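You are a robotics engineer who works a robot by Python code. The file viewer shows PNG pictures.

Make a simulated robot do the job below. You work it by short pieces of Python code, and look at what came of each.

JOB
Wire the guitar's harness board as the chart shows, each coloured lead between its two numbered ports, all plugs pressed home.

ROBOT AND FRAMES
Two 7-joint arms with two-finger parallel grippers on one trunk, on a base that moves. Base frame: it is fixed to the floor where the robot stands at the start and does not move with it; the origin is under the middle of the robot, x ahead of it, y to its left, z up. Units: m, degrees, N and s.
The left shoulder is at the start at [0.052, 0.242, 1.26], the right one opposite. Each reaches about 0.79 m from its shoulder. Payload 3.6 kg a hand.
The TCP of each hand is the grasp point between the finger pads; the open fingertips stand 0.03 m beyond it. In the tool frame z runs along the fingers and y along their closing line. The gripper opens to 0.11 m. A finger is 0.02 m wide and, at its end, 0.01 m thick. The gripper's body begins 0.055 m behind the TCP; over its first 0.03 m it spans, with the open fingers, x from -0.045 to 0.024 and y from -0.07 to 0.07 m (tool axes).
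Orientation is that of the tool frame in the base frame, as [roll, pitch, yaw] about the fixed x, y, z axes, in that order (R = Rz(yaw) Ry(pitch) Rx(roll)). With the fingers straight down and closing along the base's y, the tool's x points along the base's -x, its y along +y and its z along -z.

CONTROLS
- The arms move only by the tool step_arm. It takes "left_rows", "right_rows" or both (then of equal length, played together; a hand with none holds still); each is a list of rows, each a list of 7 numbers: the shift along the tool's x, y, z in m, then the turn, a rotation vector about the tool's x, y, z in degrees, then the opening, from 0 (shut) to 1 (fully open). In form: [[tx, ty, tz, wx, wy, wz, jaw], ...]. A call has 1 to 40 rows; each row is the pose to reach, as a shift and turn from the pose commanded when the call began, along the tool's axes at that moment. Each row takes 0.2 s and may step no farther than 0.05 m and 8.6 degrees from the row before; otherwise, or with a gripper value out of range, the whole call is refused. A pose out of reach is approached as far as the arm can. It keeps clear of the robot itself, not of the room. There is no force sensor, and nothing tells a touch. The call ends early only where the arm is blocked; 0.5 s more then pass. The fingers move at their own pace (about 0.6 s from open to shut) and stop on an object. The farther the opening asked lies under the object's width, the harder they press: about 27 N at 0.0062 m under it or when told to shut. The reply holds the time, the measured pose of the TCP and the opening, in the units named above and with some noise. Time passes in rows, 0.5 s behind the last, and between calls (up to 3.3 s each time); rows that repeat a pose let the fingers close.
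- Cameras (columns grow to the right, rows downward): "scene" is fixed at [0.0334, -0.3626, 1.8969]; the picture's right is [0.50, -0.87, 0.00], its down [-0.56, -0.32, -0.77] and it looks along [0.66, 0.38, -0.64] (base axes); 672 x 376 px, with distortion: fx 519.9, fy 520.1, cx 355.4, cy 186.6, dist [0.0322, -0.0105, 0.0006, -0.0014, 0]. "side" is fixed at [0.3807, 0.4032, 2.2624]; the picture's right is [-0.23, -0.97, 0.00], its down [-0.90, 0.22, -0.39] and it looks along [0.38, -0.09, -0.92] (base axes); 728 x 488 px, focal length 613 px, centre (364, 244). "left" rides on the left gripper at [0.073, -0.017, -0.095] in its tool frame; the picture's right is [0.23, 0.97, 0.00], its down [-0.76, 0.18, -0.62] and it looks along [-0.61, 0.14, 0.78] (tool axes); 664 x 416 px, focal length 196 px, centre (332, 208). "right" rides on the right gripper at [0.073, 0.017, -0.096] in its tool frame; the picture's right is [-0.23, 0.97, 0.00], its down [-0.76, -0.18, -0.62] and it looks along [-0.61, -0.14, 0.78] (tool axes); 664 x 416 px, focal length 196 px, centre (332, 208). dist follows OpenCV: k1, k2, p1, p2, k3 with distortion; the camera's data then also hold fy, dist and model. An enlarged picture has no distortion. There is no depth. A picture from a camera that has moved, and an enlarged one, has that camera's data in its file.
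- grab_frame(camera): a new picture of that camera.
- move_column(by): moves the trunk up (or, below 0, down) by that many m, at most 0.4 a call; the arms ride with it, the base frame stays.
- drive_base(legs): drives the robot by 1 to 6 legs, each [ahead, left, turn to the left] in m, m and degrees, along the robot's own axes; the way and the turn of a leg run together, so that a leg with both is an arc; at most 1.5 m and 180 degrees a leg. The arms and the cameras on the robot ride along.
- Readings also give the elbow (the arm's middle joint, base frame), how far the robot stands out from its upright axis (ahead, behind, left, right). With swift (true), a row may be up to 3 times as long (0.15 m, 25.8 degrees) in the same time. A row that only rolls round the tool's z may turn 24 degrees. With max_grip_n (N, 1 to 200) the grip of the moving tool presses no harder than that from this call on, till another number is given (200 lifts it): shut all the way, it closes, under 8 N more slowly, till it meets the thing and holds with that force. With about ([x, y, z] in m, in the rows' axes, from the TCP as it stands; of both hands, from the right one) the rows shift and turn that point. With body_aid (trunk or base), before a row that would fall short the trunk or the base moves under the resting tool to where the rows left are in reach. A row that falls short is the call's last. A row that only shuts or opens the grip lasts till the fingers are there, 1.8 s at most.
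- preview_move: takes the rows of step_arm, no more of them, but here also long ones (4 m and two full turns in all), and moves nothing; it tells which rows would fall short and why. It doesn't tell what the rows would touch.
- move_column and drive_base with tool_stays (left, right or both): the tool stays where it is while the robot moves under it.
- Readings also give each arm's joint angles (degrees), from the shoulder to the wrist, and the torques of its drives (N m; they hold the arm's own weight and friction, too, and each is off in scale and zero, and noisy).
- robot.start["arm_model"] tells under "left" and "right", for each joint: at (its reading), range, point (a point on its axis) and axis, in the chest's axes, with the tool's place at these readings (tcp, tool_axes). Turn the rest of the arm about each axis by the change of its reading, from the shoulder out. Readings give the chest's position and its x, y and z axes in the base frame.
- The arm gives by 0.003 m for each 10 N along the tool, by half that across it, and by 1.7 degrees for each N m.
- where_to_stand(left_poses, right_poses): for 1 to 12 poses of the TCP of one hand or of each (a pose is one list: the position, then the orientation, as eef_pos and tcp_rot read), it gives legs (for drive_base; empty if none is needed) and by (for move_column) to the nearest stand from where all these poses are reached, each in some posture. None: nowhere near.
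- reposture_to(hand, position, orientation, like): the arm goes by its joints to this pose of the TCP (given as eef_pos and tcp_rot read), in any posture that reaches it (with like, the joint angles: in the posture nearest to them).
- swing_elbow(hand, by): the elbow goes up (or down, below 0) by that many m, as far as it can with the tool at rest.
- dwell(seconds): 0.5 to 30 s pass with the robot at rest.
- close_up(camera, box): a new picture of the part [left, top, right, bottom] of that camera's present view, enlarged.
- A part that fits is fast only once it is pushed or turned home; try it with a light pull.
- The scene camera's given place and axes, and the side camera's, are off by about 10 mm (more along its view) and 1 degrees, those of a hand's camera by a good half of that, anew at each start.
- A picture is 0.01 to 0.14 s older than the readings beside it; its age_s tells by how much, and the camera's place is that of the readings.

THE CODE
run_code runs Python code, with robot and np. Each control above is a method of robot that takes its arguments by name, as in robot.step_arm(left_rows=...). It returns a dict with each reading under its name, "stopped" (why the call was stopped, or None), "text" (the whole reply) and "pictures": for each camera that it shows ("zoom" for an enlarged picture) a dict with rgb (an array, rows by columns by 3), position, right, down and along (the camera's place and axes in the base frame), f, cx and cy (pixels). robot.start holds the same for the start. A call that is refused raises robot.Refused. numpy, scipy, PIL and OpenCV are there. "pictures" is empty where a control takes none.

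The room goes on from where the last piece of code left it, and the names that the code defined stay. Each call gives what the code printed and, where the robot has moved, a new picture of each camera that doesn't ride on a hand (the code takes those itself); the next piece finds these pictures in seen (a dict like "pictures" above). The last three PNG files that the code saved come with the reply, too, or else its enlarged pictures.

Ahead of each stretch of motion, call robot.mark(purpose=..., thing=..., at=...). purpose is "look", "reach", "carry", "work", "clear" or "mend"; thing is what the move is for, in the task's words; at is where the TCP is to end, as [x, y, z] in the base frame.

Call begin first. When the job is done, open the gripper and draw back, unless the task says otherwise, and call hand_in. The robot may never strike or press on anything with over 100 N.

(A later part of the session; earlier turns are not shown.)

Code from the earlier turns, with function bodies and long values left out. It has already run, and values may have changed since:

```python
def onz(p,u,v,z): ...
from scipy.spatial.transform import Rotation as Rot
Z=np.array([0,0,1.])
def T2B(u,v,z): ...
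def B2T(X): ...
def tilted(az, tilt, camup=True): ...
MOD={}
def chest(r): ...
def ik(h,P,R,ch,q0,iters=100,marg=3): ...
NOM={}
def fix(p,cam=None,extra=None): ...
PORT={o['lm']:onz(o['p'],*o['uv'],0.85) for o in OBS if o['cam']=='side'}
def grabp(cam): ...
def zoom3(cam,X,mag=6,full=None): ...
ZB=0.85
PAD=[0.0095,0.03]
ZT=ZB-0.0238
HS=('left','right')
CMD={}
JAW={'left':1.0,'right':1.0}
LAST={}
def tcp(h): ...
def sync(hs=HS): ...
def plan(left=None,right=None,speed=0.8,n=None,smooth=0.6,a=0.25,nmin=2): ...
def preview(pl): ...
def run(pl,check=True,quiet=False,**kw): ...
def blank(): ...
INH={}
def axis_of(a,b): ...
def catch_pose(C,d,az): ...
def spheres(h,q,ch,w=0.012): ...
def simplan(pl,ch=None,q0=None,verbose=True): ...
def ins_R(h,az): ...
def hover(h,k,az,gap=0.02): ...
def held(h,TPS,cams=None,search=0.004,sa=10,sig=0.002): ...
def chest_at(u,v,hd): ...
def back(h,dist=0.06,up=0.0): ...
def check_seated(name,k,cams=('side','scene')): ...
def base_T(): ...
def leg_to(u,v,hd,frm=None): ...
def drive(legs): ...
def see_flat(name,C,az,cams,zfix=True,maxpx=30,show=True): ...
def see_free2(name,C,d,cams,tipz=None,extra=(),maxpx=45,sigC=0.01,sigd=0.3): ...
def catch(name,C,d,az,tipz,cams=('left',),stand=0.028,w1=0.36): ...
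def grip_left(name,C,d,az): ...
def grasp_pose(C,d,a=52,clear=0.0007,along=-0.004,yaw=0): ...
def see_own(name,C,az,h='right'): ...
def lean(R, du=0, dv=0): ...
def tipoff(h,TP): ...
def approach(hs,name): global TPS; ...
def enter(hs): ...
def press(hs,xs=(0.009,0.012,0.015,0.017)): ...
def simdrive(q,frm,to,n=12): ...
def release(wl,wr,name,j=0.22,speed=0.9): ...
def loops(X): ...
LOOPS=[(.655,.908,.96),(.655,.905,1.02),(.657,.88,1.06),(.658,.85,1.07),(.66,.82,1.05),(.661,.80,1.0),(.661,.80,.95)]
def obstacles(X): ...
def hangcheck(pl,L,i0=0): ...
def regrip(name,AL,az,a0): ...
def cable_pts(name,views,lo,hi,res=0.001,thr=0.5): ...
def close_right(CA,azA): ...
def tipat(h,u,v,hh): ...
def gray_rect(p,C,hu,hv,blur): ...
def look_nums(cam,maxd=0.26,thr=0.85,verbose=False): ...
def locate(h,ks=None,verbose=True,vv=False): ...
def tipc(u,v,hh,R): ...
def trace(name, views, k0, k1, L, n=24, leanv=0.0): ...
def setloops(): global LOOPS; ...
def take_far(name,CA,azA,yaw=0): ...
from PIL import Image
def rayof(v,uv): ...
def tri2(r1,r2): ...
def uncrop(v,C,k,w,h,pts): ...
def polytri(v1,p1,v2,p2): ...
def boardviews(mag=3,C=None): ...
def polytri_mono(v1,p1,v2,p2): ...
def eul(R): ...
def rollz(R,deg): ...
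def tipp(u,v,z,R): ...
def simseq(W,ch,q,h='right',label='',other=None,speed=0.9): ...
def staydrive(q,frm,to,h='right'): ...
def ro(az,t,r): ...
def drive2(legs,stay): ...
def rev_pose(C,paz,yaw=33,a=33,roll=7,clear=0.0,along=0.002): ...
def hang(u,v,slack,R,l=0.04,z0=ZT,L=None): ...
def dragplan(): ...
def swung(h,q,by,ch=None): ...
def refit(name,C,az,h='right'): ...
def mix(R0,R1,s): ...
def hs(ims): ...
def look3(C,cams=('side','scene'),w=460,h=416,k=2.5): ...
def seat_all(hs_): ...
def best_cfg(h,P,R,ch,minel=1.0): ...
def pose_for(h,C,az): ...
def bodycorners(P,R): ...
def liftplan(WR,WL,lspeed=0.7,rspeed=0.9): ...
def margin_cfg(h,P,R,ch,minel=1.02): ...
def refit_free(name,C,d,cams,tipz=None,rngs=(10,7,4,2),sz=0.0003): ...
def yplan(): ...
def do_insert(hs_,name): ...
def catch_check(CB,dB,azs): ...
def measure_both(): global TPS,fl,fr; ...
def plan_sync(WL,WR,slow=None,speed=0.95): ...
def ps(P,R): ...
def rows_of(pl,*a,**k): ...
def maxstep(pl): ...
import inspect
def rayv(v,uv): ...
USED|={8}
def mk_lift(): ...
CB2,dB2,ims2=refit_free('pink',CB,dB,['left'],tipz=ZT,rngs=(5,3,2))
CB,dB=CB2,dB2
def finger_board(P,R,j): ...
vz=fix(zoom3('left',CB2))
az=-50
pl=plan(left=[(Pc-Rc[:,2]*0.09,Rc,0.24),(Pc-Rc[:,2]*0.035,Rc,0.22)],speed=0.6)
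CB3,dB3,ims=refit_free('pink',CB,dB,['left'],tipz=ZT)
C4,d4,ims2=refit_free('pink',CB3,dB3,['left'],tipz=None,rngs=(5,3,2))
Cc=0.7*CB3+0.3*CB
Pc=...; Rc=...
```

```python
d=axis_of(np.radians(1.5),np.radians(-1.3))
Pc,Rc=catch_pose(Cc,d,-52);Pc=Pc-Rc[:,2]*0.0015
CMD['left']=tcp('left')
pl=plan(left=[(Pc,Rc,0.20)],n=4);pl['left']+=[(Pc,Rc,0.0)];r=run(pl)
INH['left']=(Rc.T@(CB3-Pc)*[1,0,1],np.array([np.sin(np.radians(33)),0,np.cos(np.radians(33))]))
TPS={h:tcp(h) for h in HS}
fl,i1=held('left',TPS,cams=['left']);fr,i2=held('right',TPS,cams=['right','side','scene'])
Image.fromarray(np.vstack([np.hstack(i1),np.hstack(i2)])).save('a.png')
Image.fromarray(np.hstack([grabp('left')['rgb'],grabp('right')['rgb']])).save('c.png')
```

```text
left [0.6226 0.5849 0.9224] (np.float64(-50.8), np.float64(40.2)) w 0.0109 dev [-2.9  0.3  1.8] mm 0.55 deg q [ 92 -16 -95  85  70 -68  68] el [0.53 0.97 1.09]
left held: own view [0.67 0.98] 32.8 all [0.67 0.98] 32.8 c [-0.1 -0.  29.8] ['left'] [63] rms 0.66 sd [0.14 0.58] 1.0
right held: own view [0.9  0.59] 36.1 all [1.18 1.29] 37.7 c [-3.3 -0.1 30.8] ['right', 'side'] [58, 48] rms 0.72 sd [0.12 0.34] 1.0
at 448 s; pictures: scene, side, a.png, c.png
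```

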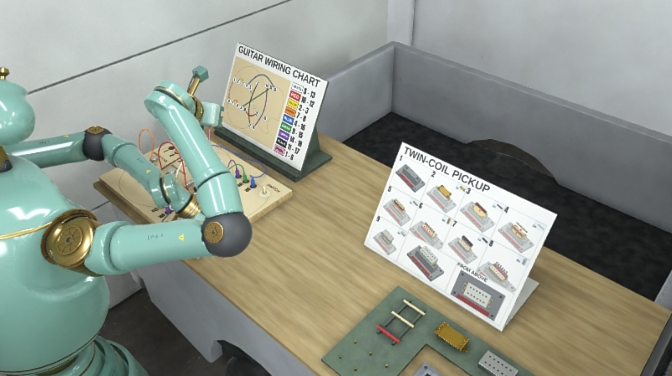

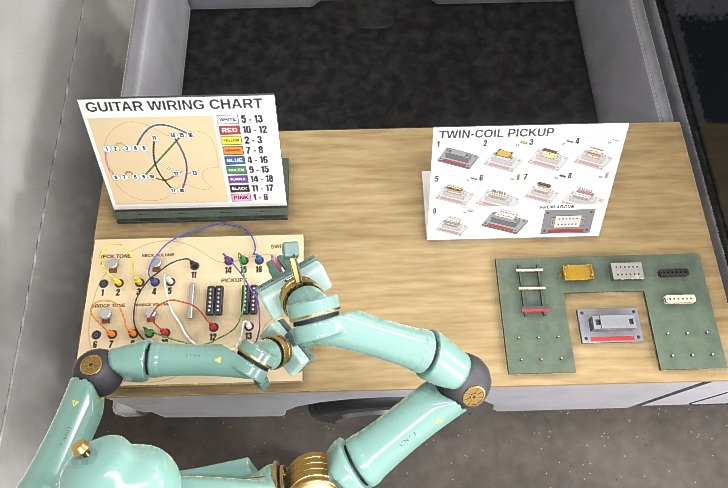

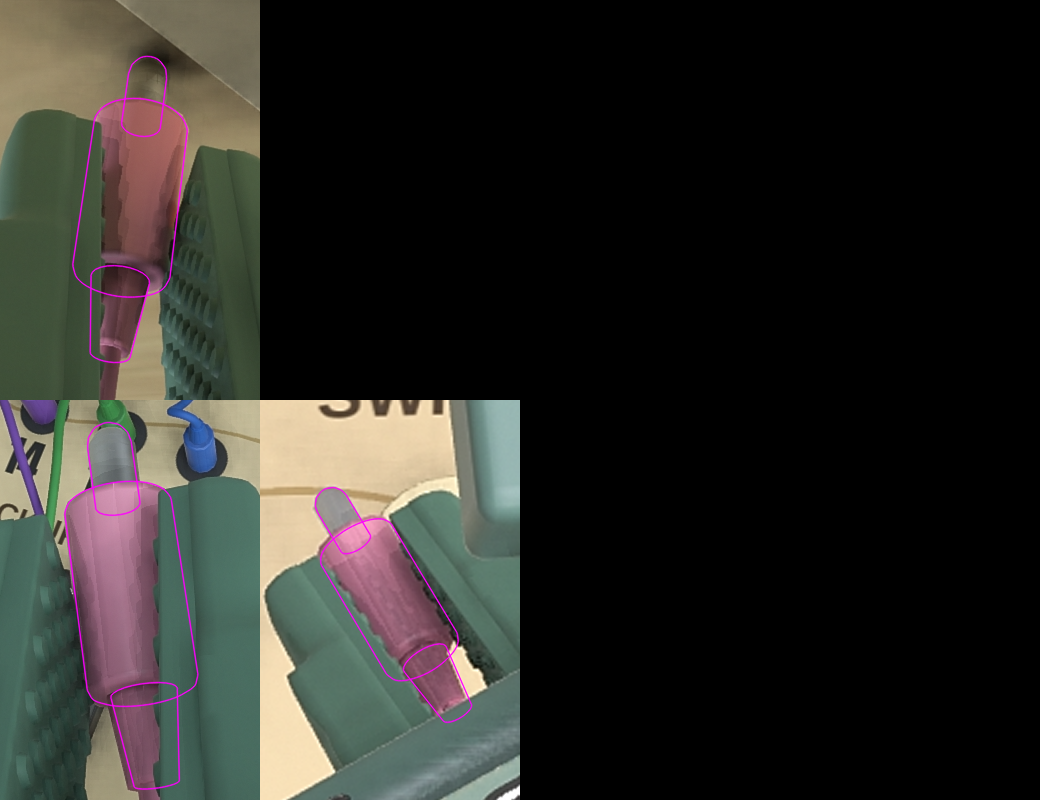

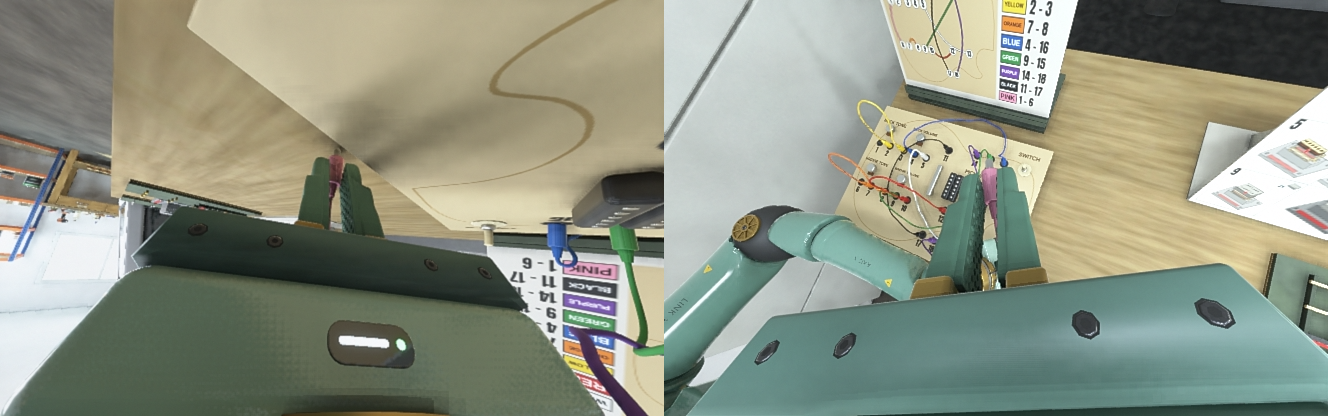

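```python
INH['left']=fl;INH['right']=fr;TG={'left':1,'right':6}
ch=chest(LAST)
qR0=np.array([115,-9,-105,95,93,-95,135.]);qL0=np.array([78,52,-62,98,136,-93,-26.])
for az in(10,15,20,25,30,35,40):
    o=[]
    for gap in(0.02,-0.018):
        P,R=hover('right',6,az,gap);q,e,el=ik('right',P,R,ch,qR0.copy(),iters=200,marg=1)
        m=np.minimum(q-MOD['right']['rng'][:,0],MOD['right']['rng'][:,1]-q);o.append((np.round(q).astype(int).tolist(),round(e,4),round(m.min()),int(m.argmin())+1))
    print(az,o)
for az in(-60,-70,-80,-90):
    P,R=hover('left',1,az,0);q,e,el=ik('left',P,R,ch,qL0.copy(),iters=200,marg=1)
    m=np.minimum(q-MOD['left']['rng'][:,0],MOD['left']['rng'][:,1]-q);print(az,np.round(q).astype(int),round(e,4),round(m.min()),int(m.argmin())+1,np.round(B2T(el),2))
print(MOD['right']['rng'])
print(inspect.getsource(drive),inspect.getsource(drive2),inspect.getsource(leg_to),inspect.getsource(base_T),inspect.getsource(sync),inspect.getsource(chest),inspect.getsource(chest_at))
```

```text
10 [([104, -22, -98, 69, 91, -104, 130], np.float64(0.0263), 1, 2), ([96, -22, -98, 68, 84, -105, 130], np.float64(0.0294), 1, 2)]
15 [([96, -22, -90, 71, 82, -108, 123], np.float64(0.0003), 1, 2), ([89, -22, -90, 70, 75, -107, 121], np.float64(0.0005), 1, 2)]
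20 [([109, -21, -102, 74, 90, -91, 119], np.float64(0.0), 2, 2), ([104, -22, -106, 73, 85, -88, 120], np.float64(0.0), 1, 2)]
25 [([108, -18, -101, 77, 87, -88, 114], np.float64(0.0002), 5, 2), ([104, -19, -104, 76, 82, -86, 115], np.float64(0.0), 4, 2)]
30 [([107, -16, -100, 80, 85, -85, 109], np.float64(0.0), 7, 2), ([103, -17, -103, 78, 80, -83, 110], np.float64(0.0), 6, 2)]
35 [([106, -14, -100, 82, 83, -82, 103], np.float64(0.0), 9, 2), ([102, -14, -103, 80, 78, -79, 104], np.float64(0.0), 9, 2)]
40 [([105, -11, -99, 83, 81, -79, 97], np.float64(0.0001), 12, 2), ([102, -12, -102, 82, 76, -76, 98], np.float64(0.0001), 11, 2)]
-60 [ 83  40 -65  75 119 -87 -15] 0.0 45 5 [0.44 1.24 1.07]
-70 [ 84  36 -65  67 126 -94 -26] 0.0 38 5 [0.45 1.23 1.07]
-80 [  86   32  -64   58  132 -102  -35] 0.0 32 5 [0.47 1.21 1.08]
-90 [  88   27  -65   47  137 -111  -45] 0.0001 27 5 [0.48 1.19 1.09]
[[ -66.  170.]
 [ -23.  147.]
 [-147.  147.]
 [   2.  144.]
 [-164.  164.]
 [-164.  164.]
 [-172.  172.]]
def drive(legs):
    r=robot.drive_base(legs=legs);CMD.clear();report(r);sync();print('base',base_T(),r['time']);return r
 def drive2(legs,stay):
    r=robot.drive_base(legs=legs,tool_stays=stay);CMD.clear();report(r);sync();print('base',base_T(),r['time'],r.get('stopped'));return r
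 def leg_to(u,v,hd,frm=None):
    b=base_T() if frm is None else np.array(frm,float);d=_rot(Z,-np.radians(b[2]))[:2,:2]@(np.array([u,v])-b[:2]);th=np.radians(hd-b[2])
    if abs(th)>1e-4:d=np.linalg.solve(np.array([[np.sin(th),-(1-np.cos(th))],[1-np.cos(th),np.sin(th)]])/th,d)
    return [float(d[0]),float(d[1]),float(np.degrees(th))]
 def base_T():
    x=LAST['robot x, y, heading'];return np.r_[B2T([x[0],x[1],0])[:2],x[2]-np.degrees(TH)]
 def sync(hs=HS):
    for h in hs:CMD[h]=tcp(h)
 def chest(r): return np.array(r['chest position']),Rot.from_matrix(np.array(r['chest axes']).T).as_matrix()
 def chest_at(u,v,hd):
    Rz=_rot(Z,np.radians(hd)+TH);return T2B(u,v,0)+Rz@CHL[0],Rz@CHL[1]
at 448 s; pictures: none, as the robot has not moved
```

```python
sync()
AZR,AZL=27,-78
WL=[(T2B(0.612,0.615,1.06),ins_R('left',-54)),(T2B(0.596,0.735,1.11),ins_R('left',-60)),(T2B(0.60,0.90,1.125),ins_R('left',-66)),(T2B(0.685,1.075,1.12),ins_R('left',-74)),(T2B(0.765,1.09,1.05),ins_R('left',AZL)),hover('left',1,AZL)]
WR=[(T2B(0.745,0.535,1.225),rollz(tilted(42,54),50)),(T2B(0.76,0.58,1.165),rollz(tilted(56,52),115)),(T2B(0.735,0.715,1.13),rollz(tilted(52,46),175)),(T2B(0.665,0.89,1.135),tilted(40,40,False)),(T2B(0.622,1.035,1.085),ins_R('right',30)),hover('right',6,AZR)]
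pl=plan_sync(WL,WR,slow=[1,1,1,1.1,1.2,1.5])
q,b=simplan(pl);print(preview(pl))
def tipT(h,p):return B2T(p[0]+p[1]@(INH[h][0]+INH[h][1]*0.021))
for a,b in zip(pl['left'],pl['right']):
    tl,tr=tipT('left',a),tipT('right',b)
    print(np.round(tl,3),round(np.linalg.norm(LOOPS-tl,axis=1).min(),3),np.round(tr,3),round(np.linalg.norm(LOOPS-tr,axis=1).min(),3))
```

```text
rows 44 {'l-wall': (0.096, 'upper', 29), 'l-loops': (0.006, 'body', 5), 'r-loops': (0.01, 'finger', 41), 'arms': (0.075, 'body', 'finger', 39)}
   left [  86   32  -60   61  131 -105  -30] err 0.0002 margin (8, 2) elbow [0.46 1.22 1.08]
   right [ 122  -22 -115   78   95  -69  112] err 0.0002 margin (1, 2) elbow [0.54 0.74 1.23]
   plug distance [0.34 0.33 0.33 0.32 0.31 0.3  0.28 0.27 0.25 0.23 0.22 0.22 0.21 0.21
 0.21 0.21 0.21 0.21 0.21 0.21 0.21 0.21 0.21 0.21 0.21 0.2  0.19 0.17
 0.16 0.15 0.14 0.12 0.12 0.12 0.13 0.13 0.13 0.12 0.12 0.12 0.12 0.12
 0.12 0.12]
every row is in reach
[0.637 0.568 0.88 ] 0.169 [0.705 0.626 1.229] 0.244
[0.636 0.569 0.881] 0.168 [0.706 0.625 1.229] 0.244
[0.636 0.569 0.885] 0.165 [0.708 0.623 1.228] 0.244
[0.635 0.571 0.891] 0.16 [0.711 0.62  1.227] 0.244
[0.634 0.573 0.9  ] 0.152 [0.716 0.616 1.225] 0.245
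[0.633 0.576 0.912] 0.142 [0.723 0.609 1.222] 0.246
[0.631 0.58  0.928] 0.129 [0.732 0.601 1.219] 0.247
[0.629 0.585 0.947] 0.115 [0.743 0.592 1.215] 0.249
[0.627 0.591 0.969] 0.102 [0.755 0.581 1.211] 0.253
[0.624 0.597 0.992] 0.091 [0.768 0.569 1.206] 0.257
[0.621 0.606 1.011] 0.083 [0.779 0.562 1.2  ] 0.258
[0.619 0.62  1.022] 0.071 [0.782 0.564 1.191] 0.25
[0.616 0.637 1.029] 0.057 [0.783 0.57  1.181] 0.239
[0.614 0.653 1.036] 0.047 [0.784 0.577 1.171] 0.228
[0.612 0.67  1.043] 0.042 [0.785 0.583 1.162] 0.217
[0.609 0.686 1.05 ] 0.042 [0.786 0.59  1.152] 0.206
[0.607 0.703 1.056] 0.047 [0.786 0.597 1.143] 0.195
[0.605 0.72  1.062] 0.055 [0.786 0.605 1.134] 0.183
[0.604 0.74  1.066] 0.062 [0.783 0.619 1.128] 0.169
[0.605 0.761 1.068] 0.07 [0.779 0.635 1.122] 0.154
[0.605 0.782 1.07 ] 0.078 [0.775 0.652 1.116] 0.14
[0.605 0.802 1.071] 0.079 [0.771 0.668 1.111] 0.127
[0.606 0.823 1.073] 0.073 [0.766 0.685 1.106] 0.115
[0.606 0.844 1.075] 0.068 [0.762 0.702 1.1  ] 0.106
[0.607 0.865 1.077] 0.063 [0.757 0.72  1.095] 0.098
[0.611 0.89  1.078] 0.057 [0.75  0.742 1.092] 0.095
[0.625 0.924 1.078] 0.057 [0.737 0.774 1.091] 0.092
[0.643 0.962 1.077] 0.066 [0.722 0.81  1.091] 0.062
[0.661 0.999 1.076] 0.042 [0.707 0.847 1.092] 0.041
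[0.679 1.035 1.074] 0.039 [0.692 0.883 1.091] 0.037
[0.698 1.057 1.065] 0.051 [0.679 0.919 1.086] 0.049
[0.717 1.064 1.05 ] 0.06 [0.668 0.953 1.075] 0.055
[0.736 1.068 1.033] 0.071 [0.658 0.988 1.062] 0.037
[0.754 1.071 1.016] 0.054 [0.648 1.02  1.049] 0.033
[0.766 1.072 0.998] 0.046 [0.643 1.042 1.031] 0.033
[0.769 1.071 0.98 ] 0.043 [0.644 1.05  1.007] 0.03
[0.771 1.069 0.964] 0.041 [0.646 1.054 0.983] 0.028
[0.771 1.067 0.95 ] 0.042 [0.648 1.057 0.963] 0.031
[0.772 1.065 0.94 ] 0.039 [0.649 1.059 0.948] 0.033
[0.772 1.064 0.932] 0.037 [0.65  1.061 0.936] 0.034
[0.773 1.064 0.927] 0.037 [0.651 1.062 0.929] 0.035
[0.773 1.063 0.924] 0.038 [0.651 1.063 0.925] 0.037
[0.773 1.063 0.923] 0.038 [0.651 1.063 0.923] 0.038
[0.773 1.063 0.922] 0.038 [0.652 1.063 0.922] 0.038
at 448 s; pictures: scene, side
```

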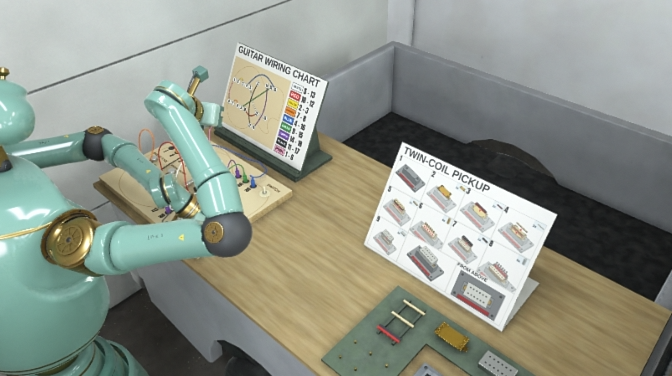

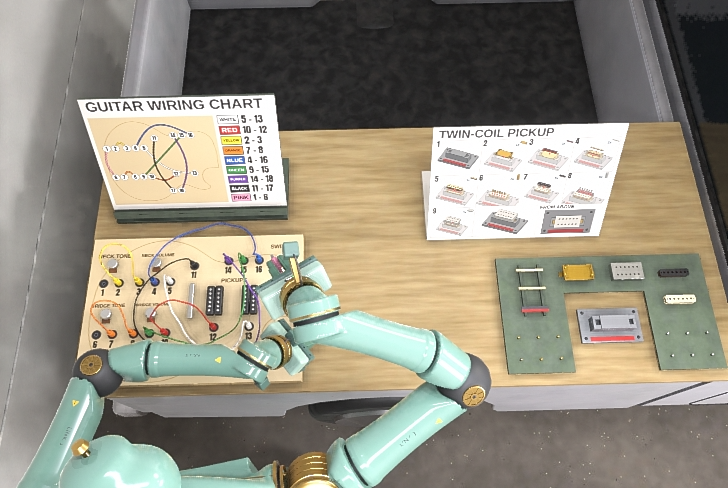

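```python
AZR=29
WR[-1]=hover('right',6,AZR);WR[-2]=(WR[-2][0],ins_R('right',32))
def plan_sync2(WL,WR,slow,speed=0.97,a=0.18):
    def seg(P0,R0,W):
        o=[]
        for w in W:o.append(max(np.linalg.norm(w[0]-P0)/0.05,np.degrees(Rot.from_matrix(R0.T@w[1]).magnitude())/8.6,1e-2));P0,R0=w[0],w[1]
        return np.array(o)
    x,y=seg(*CMD['left'],WL),seg(*CMD['right'],WR);m=np.maximum(x,y)*np.array(slow)
    return plan(left=[(w[0],w[1],None,k) for w,k in zip(WL,m/x)],right=[(w[0],w[1],None,k) for w,k in zip(WR,m/y)],speed=speed,a=a)
pl=plan_sync2(WL,WR,[1,1,1,1.1,1.2,1.6]);n=len(pl['left']);print(n)
chk={'left':pl['left'][:-3]+[(*hover('left',1,AZL,-0.018),0.)],'right':pl['right'][:-3]+[(*hover('right',6,AZR,-0.018),0.)]}
t=preview(chk);print(t)
if n<=40 and 'would' not in t:
    robot.mark(purpose='carry',thing='pink lead: plugs to ports 1 and 6',at=list(WR[-1][0]))
    r=run(pl)
    if r is not None:measure_both()
```

```text
40
every row is in reach
left [0.7718 1.0776 0.9649] (np.float64(-78.1), np.float64(32.9)) w 0.0108 dev [ 2.2 -1.2 -3.1] mm 0.13 deg q [  86   32  -60   60  131 -105  -30] el [0.47 1.22 1.08]
right [0.633  1.0517 0.967 ] (np.float64(28.7), np.float64(37.8)) w 0.0104 dev [ 0.3 -1.1  1.7] mm 0.19 deg q [ 117  -18 -110   80   91  -74  111] el [0.56 0.73 1.21]
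left marks p1 p6 1 2 3 | maxres 0.5 vs cmd [ 2.12 -1.44 -1.94]
right marks p6 5 6 7 8 | maxres 0.5 vs cmd [ 0.05 -2.75  1.35]
left held: own view [0.1  0.72] 31.7 all [0.08 2.48] 34.5 c [-1.2  0.1 32. ] ['left', 'side', 'scene'] [64, 33, 59] rms 0.4 sd [0.09 0.1 ] 0.6
right held: own view [-0.13 -0.69] 35.7 all [-0.22 -0.73] 37.1 c [-3.1 -0.1 30.1] ['right', 'left'] [52, 73] rms 0.72 sd [0.06 0.05] 0.2
at 457 s; pictures: scene, side, a.png, b.png, c.png
```

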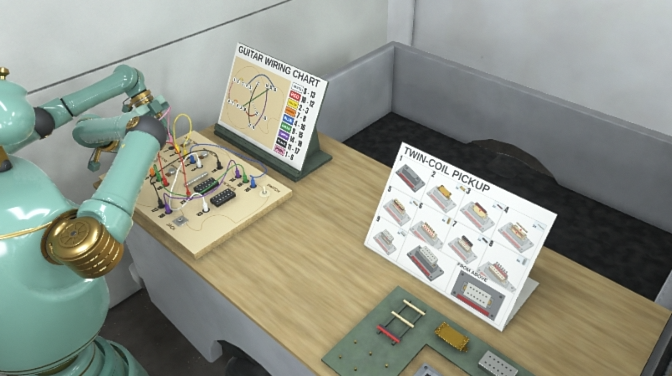

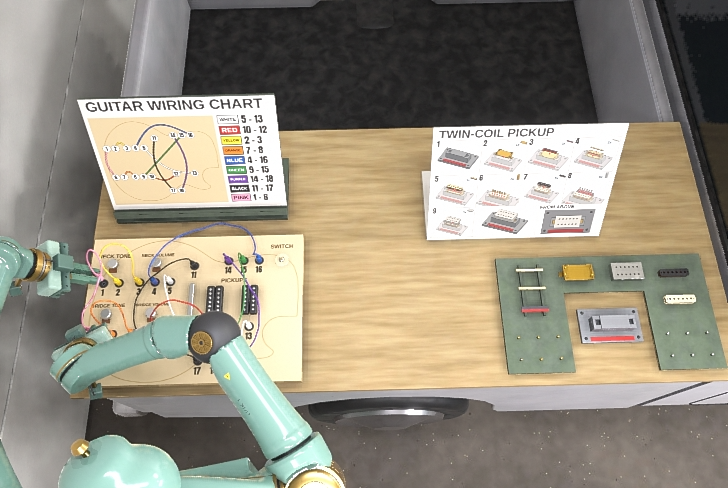

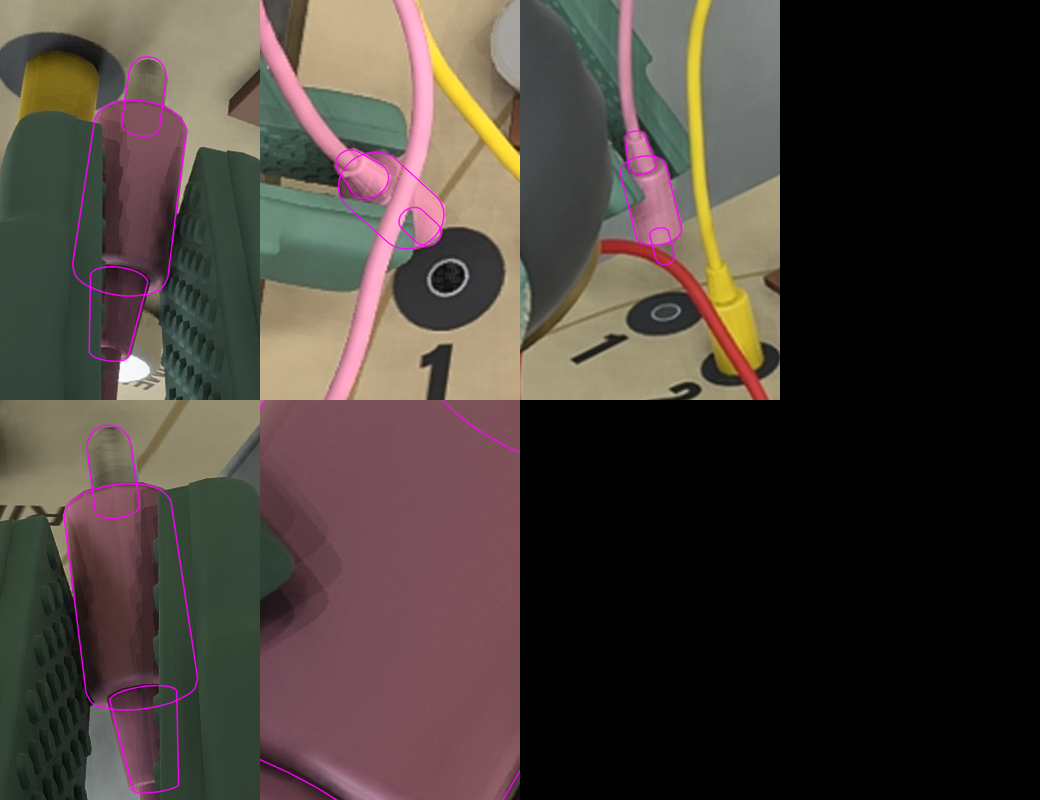

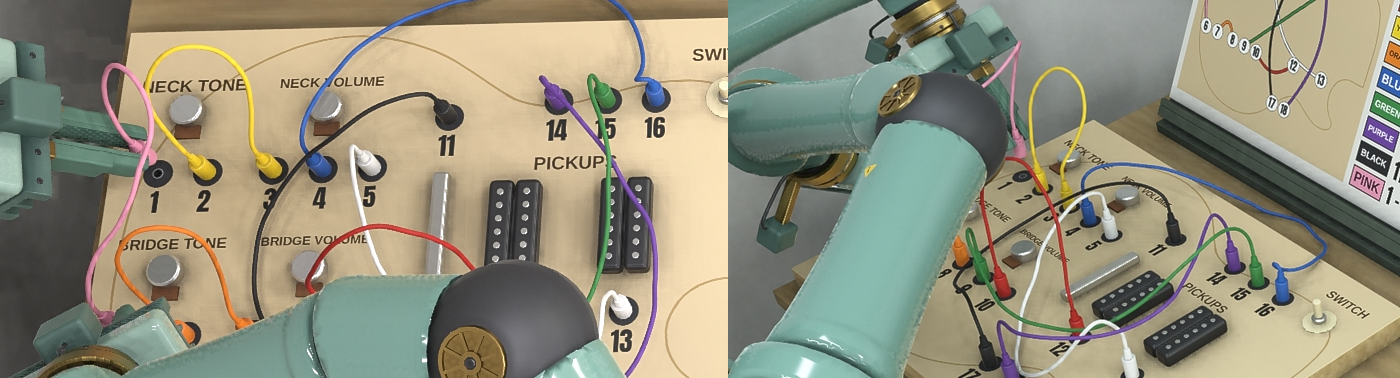

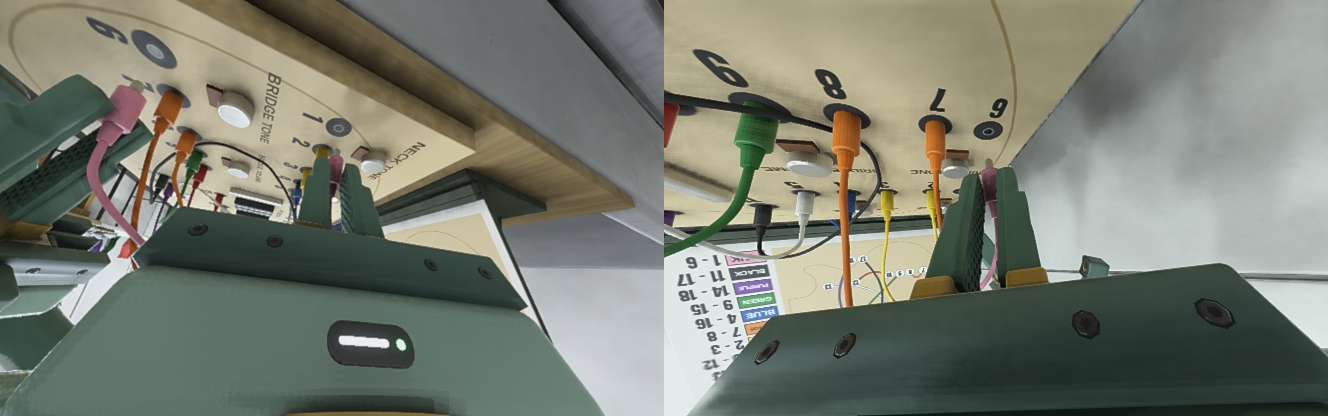

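```python
INH['left']=fl;INH['right']=fr
TPS={h:locate(h) for h in HS}
fl,i1=held('left',TPS,search=0);fl0,_=held('left',TPS,cams=['left'],search=0,sig=0.01);fr,i2=held('right',TPS,search=0);fr0,_=held('right',TPS,cams=['right'],search=0,sig=0.01)
for h,f in(('left',fl),('right',fr)):
    P,R=TPS[h];print(h,np.round(B2T(P+R@(f[0]+f[1]*0.021)-PORT[TG[h]])*1000,2))
Image.fromarray(np.vstack([np.hstack(i1),np.hstack(i2)])).save('a.png')
```

```text
left marks p1 p6 1 2 3 | maxres 0.5 vs cmd [ 2.12 -1.44 -1.94]
right marks p6 5 6 7 8 | maxres 0.5 vs cmd [ 0.05 -2.75  1.35]
left held: own view [ 0.04 -0.38] 32.4 all [0.05 0.07] 34.7 c [-1.2  0.2 32.1] ['left', 'side', 'scene'] [58, 33, 57] rms 0.26 sd [0.09 0.1 ] 0.6
left held: own view [ 0.04 -0.55] 32.2 all [ 0.04 -0.55] 32.2 c [-0.9  0.1 31.6] ['left'] [68] rms 0.46 sd [0.11 0.61] 0.8
right held: own view [ 0.1  -0.08] 35.4 all [-0.01  0.01] 37.1 c [-3.1 -0.1 30.1] ['right', 'left'] [54, 70] rms 0.67 sd [0.06 0.05] 0.2
right held: own view [ 0.11 -0.14] 35.1 all [ 0.11 -0.14] 35.1 c [-2.9 -0.1 30. ] ['right'] [65] rms 0.92 sd [0.1  0.54] 1.0
left [ 2.63 -2.93 16.73]
right [-0.17 -3.04 21.85]
at 457 s; pictures: a.png
```

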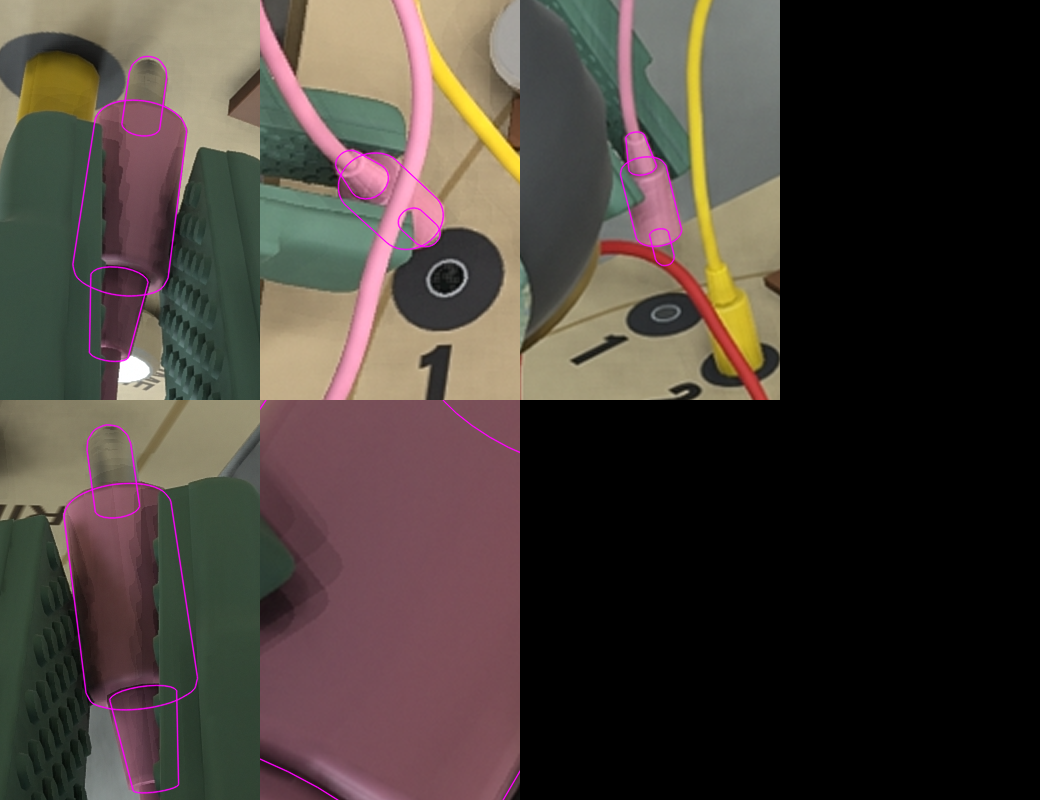

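```python
INH['left']=fl;INH['right']=fr
ims=do_insert(['left','right'],'pink')
for h in HS:print(h,np.round(B2T(TPS[h][0]-CMD[h][0])*1000,2))
n=len(ims)//2
Image.fromarray(np.vstack([np.hstack(ims[0::2]),np.hstack(ims[1::2])])).save('a.png')
```

```text
left marks p1 p6 1 2 6 | maxres 0.4 vs cmd [1.03 0.26 0.35]
right marks p6 5 6 7 8 | maxres 0.4 vs cmd [ 0.12  0.09 -0.95]
left tip vs port [0.88 0.49 2.24] lean [-0.1  0.3]
right tip vs port [ 0.22 -0.05  1.06] lean [ 0.1 -0.2]
left marks p1 1 2 3 6 | maxres 0.5 vs cmd [ 0.14 -0.49  1.48]
right marks p6 5 6 7 8 | maxres 0.3 vs cmd [ 0.38 -0.11  2.06]
left tip vs port [ 0.29 -0.79 -4.38] lean [ 0.1 -0.4]
right tip vs port [ 0.31 -0.05 -3.96] lean [-0.1  0.1]
left marks 1 2 3 | maxres 0.3 vs cmd [-0.34 -0.18  7.7 ]
right marks 5 6 7 8 | maxres 1.1 vs cmd [ 0.07 -0.45  8.  ]
left tip vs port [ 0.29 -0.81 -9.98] lean [ 0.7 -0.8]
right tip vs port [ 0.38  0.01 -9.77] lean [0.4 0.6]
left marks 1 2 | maxres 0.4 vs cmd [ 0.31  0.11 -1.81]
right marks 5 6 7 8 | maxres 0.4 vs cmd [ 0.76 -0.03 -1.75]
left tip vs port [ 0.16 -0.08 -9.55] lean [-0.2 -0.2]
right tip vs port [ 0.3  -0.07 -9.74] lean [-0.6 -0.1]
left [ 0.31  0.11 -1.81]
right [ 0.76 -0.03 -1.75]
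at 461 s; pictures: scene, side, a.png
```

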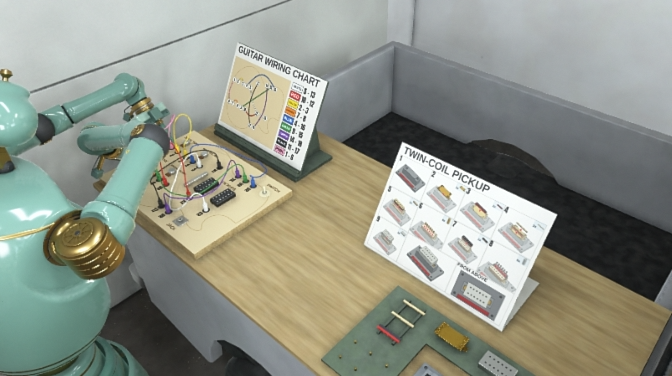

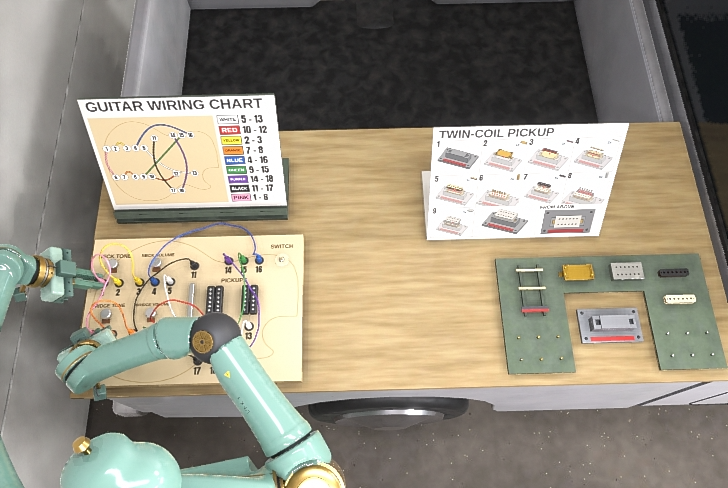

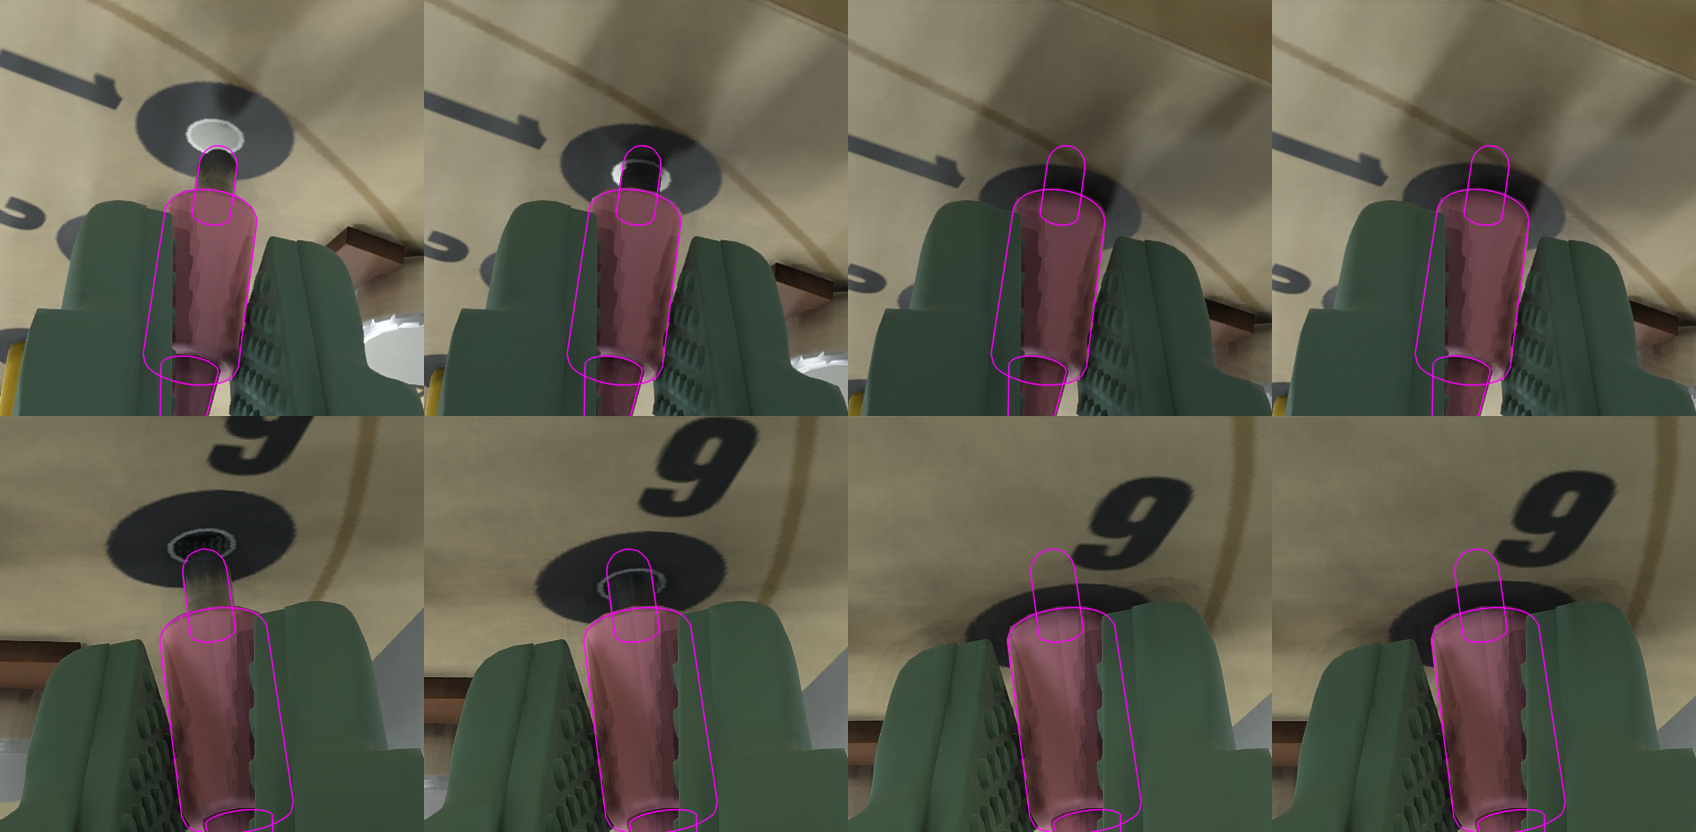

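```python
USED|={1,6}
BV=boardviews(4,T2B(0.71,1.04,0.99));Image.fromarray(hs([BV[0]['rgb'],BV[1]['rgb']])).save('b.png')
Image.fromarray(np.hstack([grabp('left')['rgb'],grabp('right')['rgb']])).save('c.png')
camP={c:fix(grabp(c))['position'] for c in('side','scene')}
def occl(q):
    ch=chest(LAST);o={}
    for c,Pc in camP.items():
        bad=[]
        for h in HS:
            X,rr,nm=spheres(h,np.array(q[h+'_joint angles']),ch,0.11)
            for k in PORT:
                d=Pc-PORT[k];d/=np.linalg.norm(d);w=X-PORT[k];dist=np.linalg.norm(w-np.outer(w@d,d),axis=1)-rr
                if dist.min()<0.015:bad.append(k)
        o[c]=sorted(set(bad))
    return o
sj=dict(JAW);JAW['left']=JAW['right']=0.19
for endR in[(0.50,0.78,1.10,25),(0.50,0.62,1.08,20),(0.52,0.50,1.05,15)]:
    wl=[(*back('left',0.05),0.19),(T2B(0.71,1.15,1.04),tilted(-68,36,False),0.4),(T2B(0.58,1.17,1.08),tilted(-52,40,False),1.0)]
    wr=[(*back('right',0.05),0.19),(T2B(0.55,0.98,1.06),tilted(30,38,False),0.3),(T2B(*endR[:3]),tilted(endR[3]+10,38,False),1.0)]
    pl=plan(left=wl,right=wr,speed=0.8);q,b=simplan(pl);print(endR,occl(q),preview(pl))
JAW.update(sj)
```

```text
rows 13 {'l-wall': (0.026, 'upper', 12), 'l-loops': (0.024, 'finger', 0), 'r-loops': (0.005, 'finger', 0), 'arms': (0.074, 'body', 'finger', 0)}
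   left [ 82  81 -51 114 141 -88  -3] err 0.0001 margin (23, 5) elbow [0.24 1.34 1.13]
   right [152  26 -96 143 119 -79 118] err 0.0199 margin (1, 4) elbow [0.51 0.48 1.36]
   plug distance [0.12 0.13 0.15 0.17 0.19 0.21 0.23 0.26 0.29 0.32 0.35 0.37 0.37]
(0.5, 0.78, 1.1, 25) {'side': [], 'scene': []} right hand would fall short: row 11, 12, 13 (row 11: the arm would meet the robot's body; short by 0.026 m and 1.0 degrees; the last pose is in reach with the trunk moved by 0.2 m; with body_aid the robot looks for a place from which the rows are in reach)
rows 18 {'l-wall': (0.026, 'upper', 17), 'l-loops': (0.023, 'finger', 0), 'r-loops': (0.005, 'finger', 0), 'arms': (0.073, 'body', 'finger', 0)}
   left [ 82  81 -51 114 141 -88  -3] err 0.0001 margin (23, 5) elbow [0.24 1.34 1.13]
   right [ 169   66 -119  143  143  -88   77] err 0.085 margin (1, 1) elbow [0.43 0.3  1.27]
   plug distance [0.12 0.13 0.14 0.16 0.18 0.21 0.23 0.26 0.29 0.32 0.35 0.39 0.42 0.46
 0.49 0.52 0.53 0.53]
(0.5, 0.62, 1.08, 20) {'side': [], 'scene': [17, 18]} right hand would fall short: row 12, 13, 14, 15, 16, 17, 18 (row 12: joint 4 at its end (1 is at the shoulder); short by 0.04 m and 0.0 degrees; the last pose is in reach with the trunk moved by -0.15 m; with body_aid the robot looks for a place from which the rows are in reach)
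rows 22 {'l-wall': (0.026, 'upper', 21), 'l-loops': (0.023, 'finger', 0), 'r-loops': (-0.004, 'finger', 13), 'arms': (0.072, 'body', 'finger', 0)}
   left [ 82  81 -51 114 141 -88  -3] err 0.0001 margin (23, 5) elbow [0.24 1.34 1.13]
   right [ 169  117 -114  143  149 -125   64] err 0.0839 margin (1, 1) elbow [0.33 0.26 1.02]
   plug distance [0.12 0.13 0.14 0.15 0.17 0.2  0.22 0.25 0.27 0.3  0.33 0.37 0.4  0.44
 0.48 0.52 0.56 0.59 0.62 0.64 0.65 0.65]
(0.52, 0.5, 1.05, 15) {'side': [], 'scene': [17, 18]} right hand would fall short: row 12, 13, 14, 15, 16, 17, 18, 19, 20, 21, 22 (row 12: joint 4 at its end (1 is at the shoulder); short by 0.017 m and 0.0 degrees; the last pose is in reach with the trunk moved by -0.15 m; with body_aid the robot looks for a place from which the rows are in reach)
at 461 s; pictures: scene, side, b.png, c.png
```

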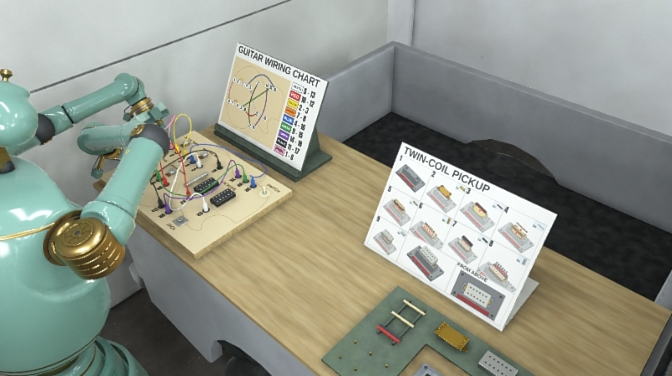

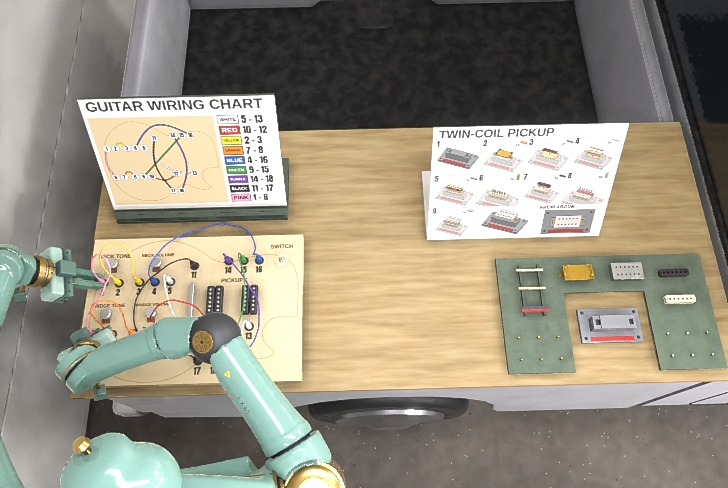

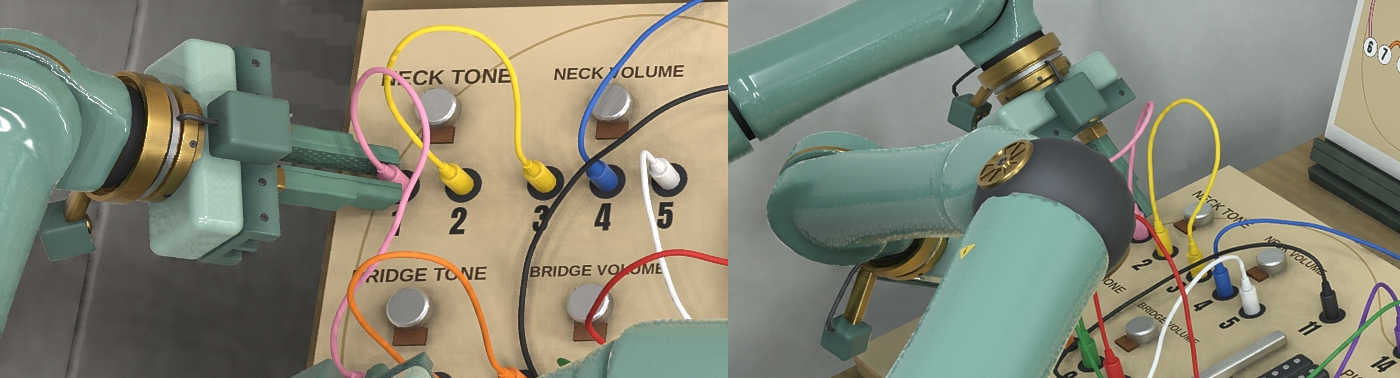

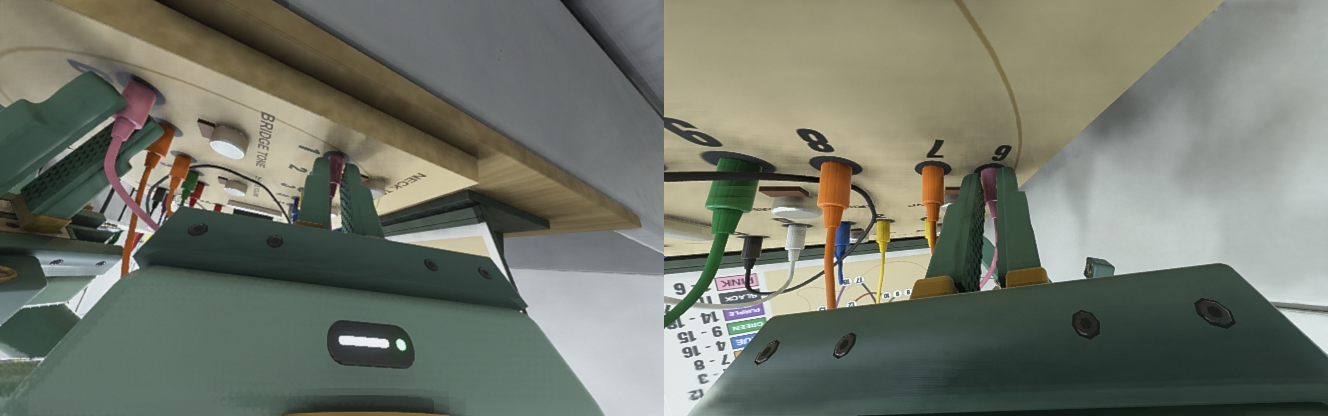

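```python
sj=dict(JAW);JAW['left']=JAW['right']=0.19
cands={}
for i,(endR,endL) in enumerate([((0.56,0.86,1.18,40,42),(0.70,1.15,1.14,-62,38)),((0.58,0.74,1.19,48,48),(0.68,1.13,1.16,-58,40)),((0.60,0.60,1.17,50,50),(0.68,1.12,1.18,-55,40)),((0.55,0.90,1.14,40,40),(0.72,1.16,1.12,-66,36))]):
    wl=[(*back('left',0.05),0.19),(T2B(0.745,1.135,1.03),tilted(-74,35,False),0.3),(T2B(*endL[:3]),tilted(*endL[3:],False),1.0)]
    wr=[(*back('right',0.05),0.19),(T2B(0.57,1.0,1.06),tilted(33,38,False),0.3),(T2B(*endR[:3]),tilted(*endR[3:],False),1.0)]
    pl=plan(left=wl,right=wr,speed=0.8);q,b=simplan(pl);print(endR,occl(q),preview(pl));cands[i]=(wl,wr)
JAW.update(sj)
```

```text
rows 12 {'l-wall': (0.076, 'upper', 11), 'l-loops': (0.024, 'finger', 0), 'r-loops': (0.005, 'finger', 0), 'arms': (0.074, 'body', 'finger', 0)}
   left [ 101   52  -59   79  146 -112   -2] err 0.0001 margin (18, 5) elbow [0.4  1.29 1.15]
   right [143  22 -87 125 116 -86 105] err 0.0 margin (4, 2) elbow [0.55 0.5  1.33]
   plug distance [0.12 0.13 0.15 0.17 0.19 0.2  0.22 0.24 0.26 0.28 0.29 0.29]
(0.56, 0.86, 1.18, 40, 42) {'side': [], 'scene': []} every row is in reach
rows 15 {'l-wall': (0.067, 'upper', 14), 'l-loops': (0.024, 'finger', 0), 'r-loops': (0.005, 'finger', 0), 'arms': (0.073, 'body', 'finger', 0)}
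   left [ 102   55  -58   88  145 -107    5] err 0.0001 margin (19, 5) elbow [0.38 1.3  1.15]
   right [139  53 -82 139 117 -80  80] err 0.0 margin (4, 2) elbow [0.51 0.35 1.26]
   plug distance [0.12 0.13 0.14 0.16 0.19 0.2  0.22 0.24 0.26 0.28 0.31 0.33 0.36 0.37
 0.37]
(0.58, 0.74, 1.19, 48, 48) {'side': [], 'scene': [6, 7, 8, 9, 10, 12, 17, 18]} every row is in reach
rows 19 {'l-wall': (0.07, 'upper', 17), 'l-loops': (0.023, 'finger', 0), 'r-loops': (0.005, 'finger', 0), 'arms': (0.072, 'body', 'finger', 0)}
   left [ 105   54  -59   89  144 -107   10] err 0.0002 margin (20, 5) elbow [0.38 1.3  1.16]
   right [140  87 -88 140 130 -78  42] err 0.0067 margin (1, 4) elbow [0.4  0.25 1.16]
   plug distance [0.12 0.13 0.14 0.16 0.18 0.2  0.22 0.24 0.26 0.29 0.31 0.34 0.37 0.4
 0.43 0.46 0.48 0.49 0.49]
(0.6, 0.6, 1.17, 50, 50) {'side': [17, 18], 'scene': [6, 7, 8]} right hand would fall short: row 14 (row 14: joint 4 at its end (1 is at the shoulder); short by 0.02 m and 1.0 degrees; another posture of the arm reaches the last pose; with body_aid the robot looks for a place from which the rows are in reach)
rows 10 {'l-wall': (0.09, 'upper', 9), 'l-loops': (0.025, 'finger', 0), 'r-loops': (0.005, 'finger', 0), 'arms': (0.074, 'body', 'finger', 0)}
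   left [ 101   47  -60   70  147 -117   -9] err 0.0 margin (17, 5) elbow [0.42 1.28 1.15]
   right [140  13 -90 122 111 -85 111] err 0.0 margin (4, 2) elbow [0.56 0.55 1.33]
   plug distance [0.12 0.14 0.15 0.17 0.19 0.21 0.23 0.26 0.28 0.28]
(0.55, 0.9, 1.14, 40, 40) {'side': [], 'scene': []} every row is in reach
at 461 s; pictures: scene, side
```

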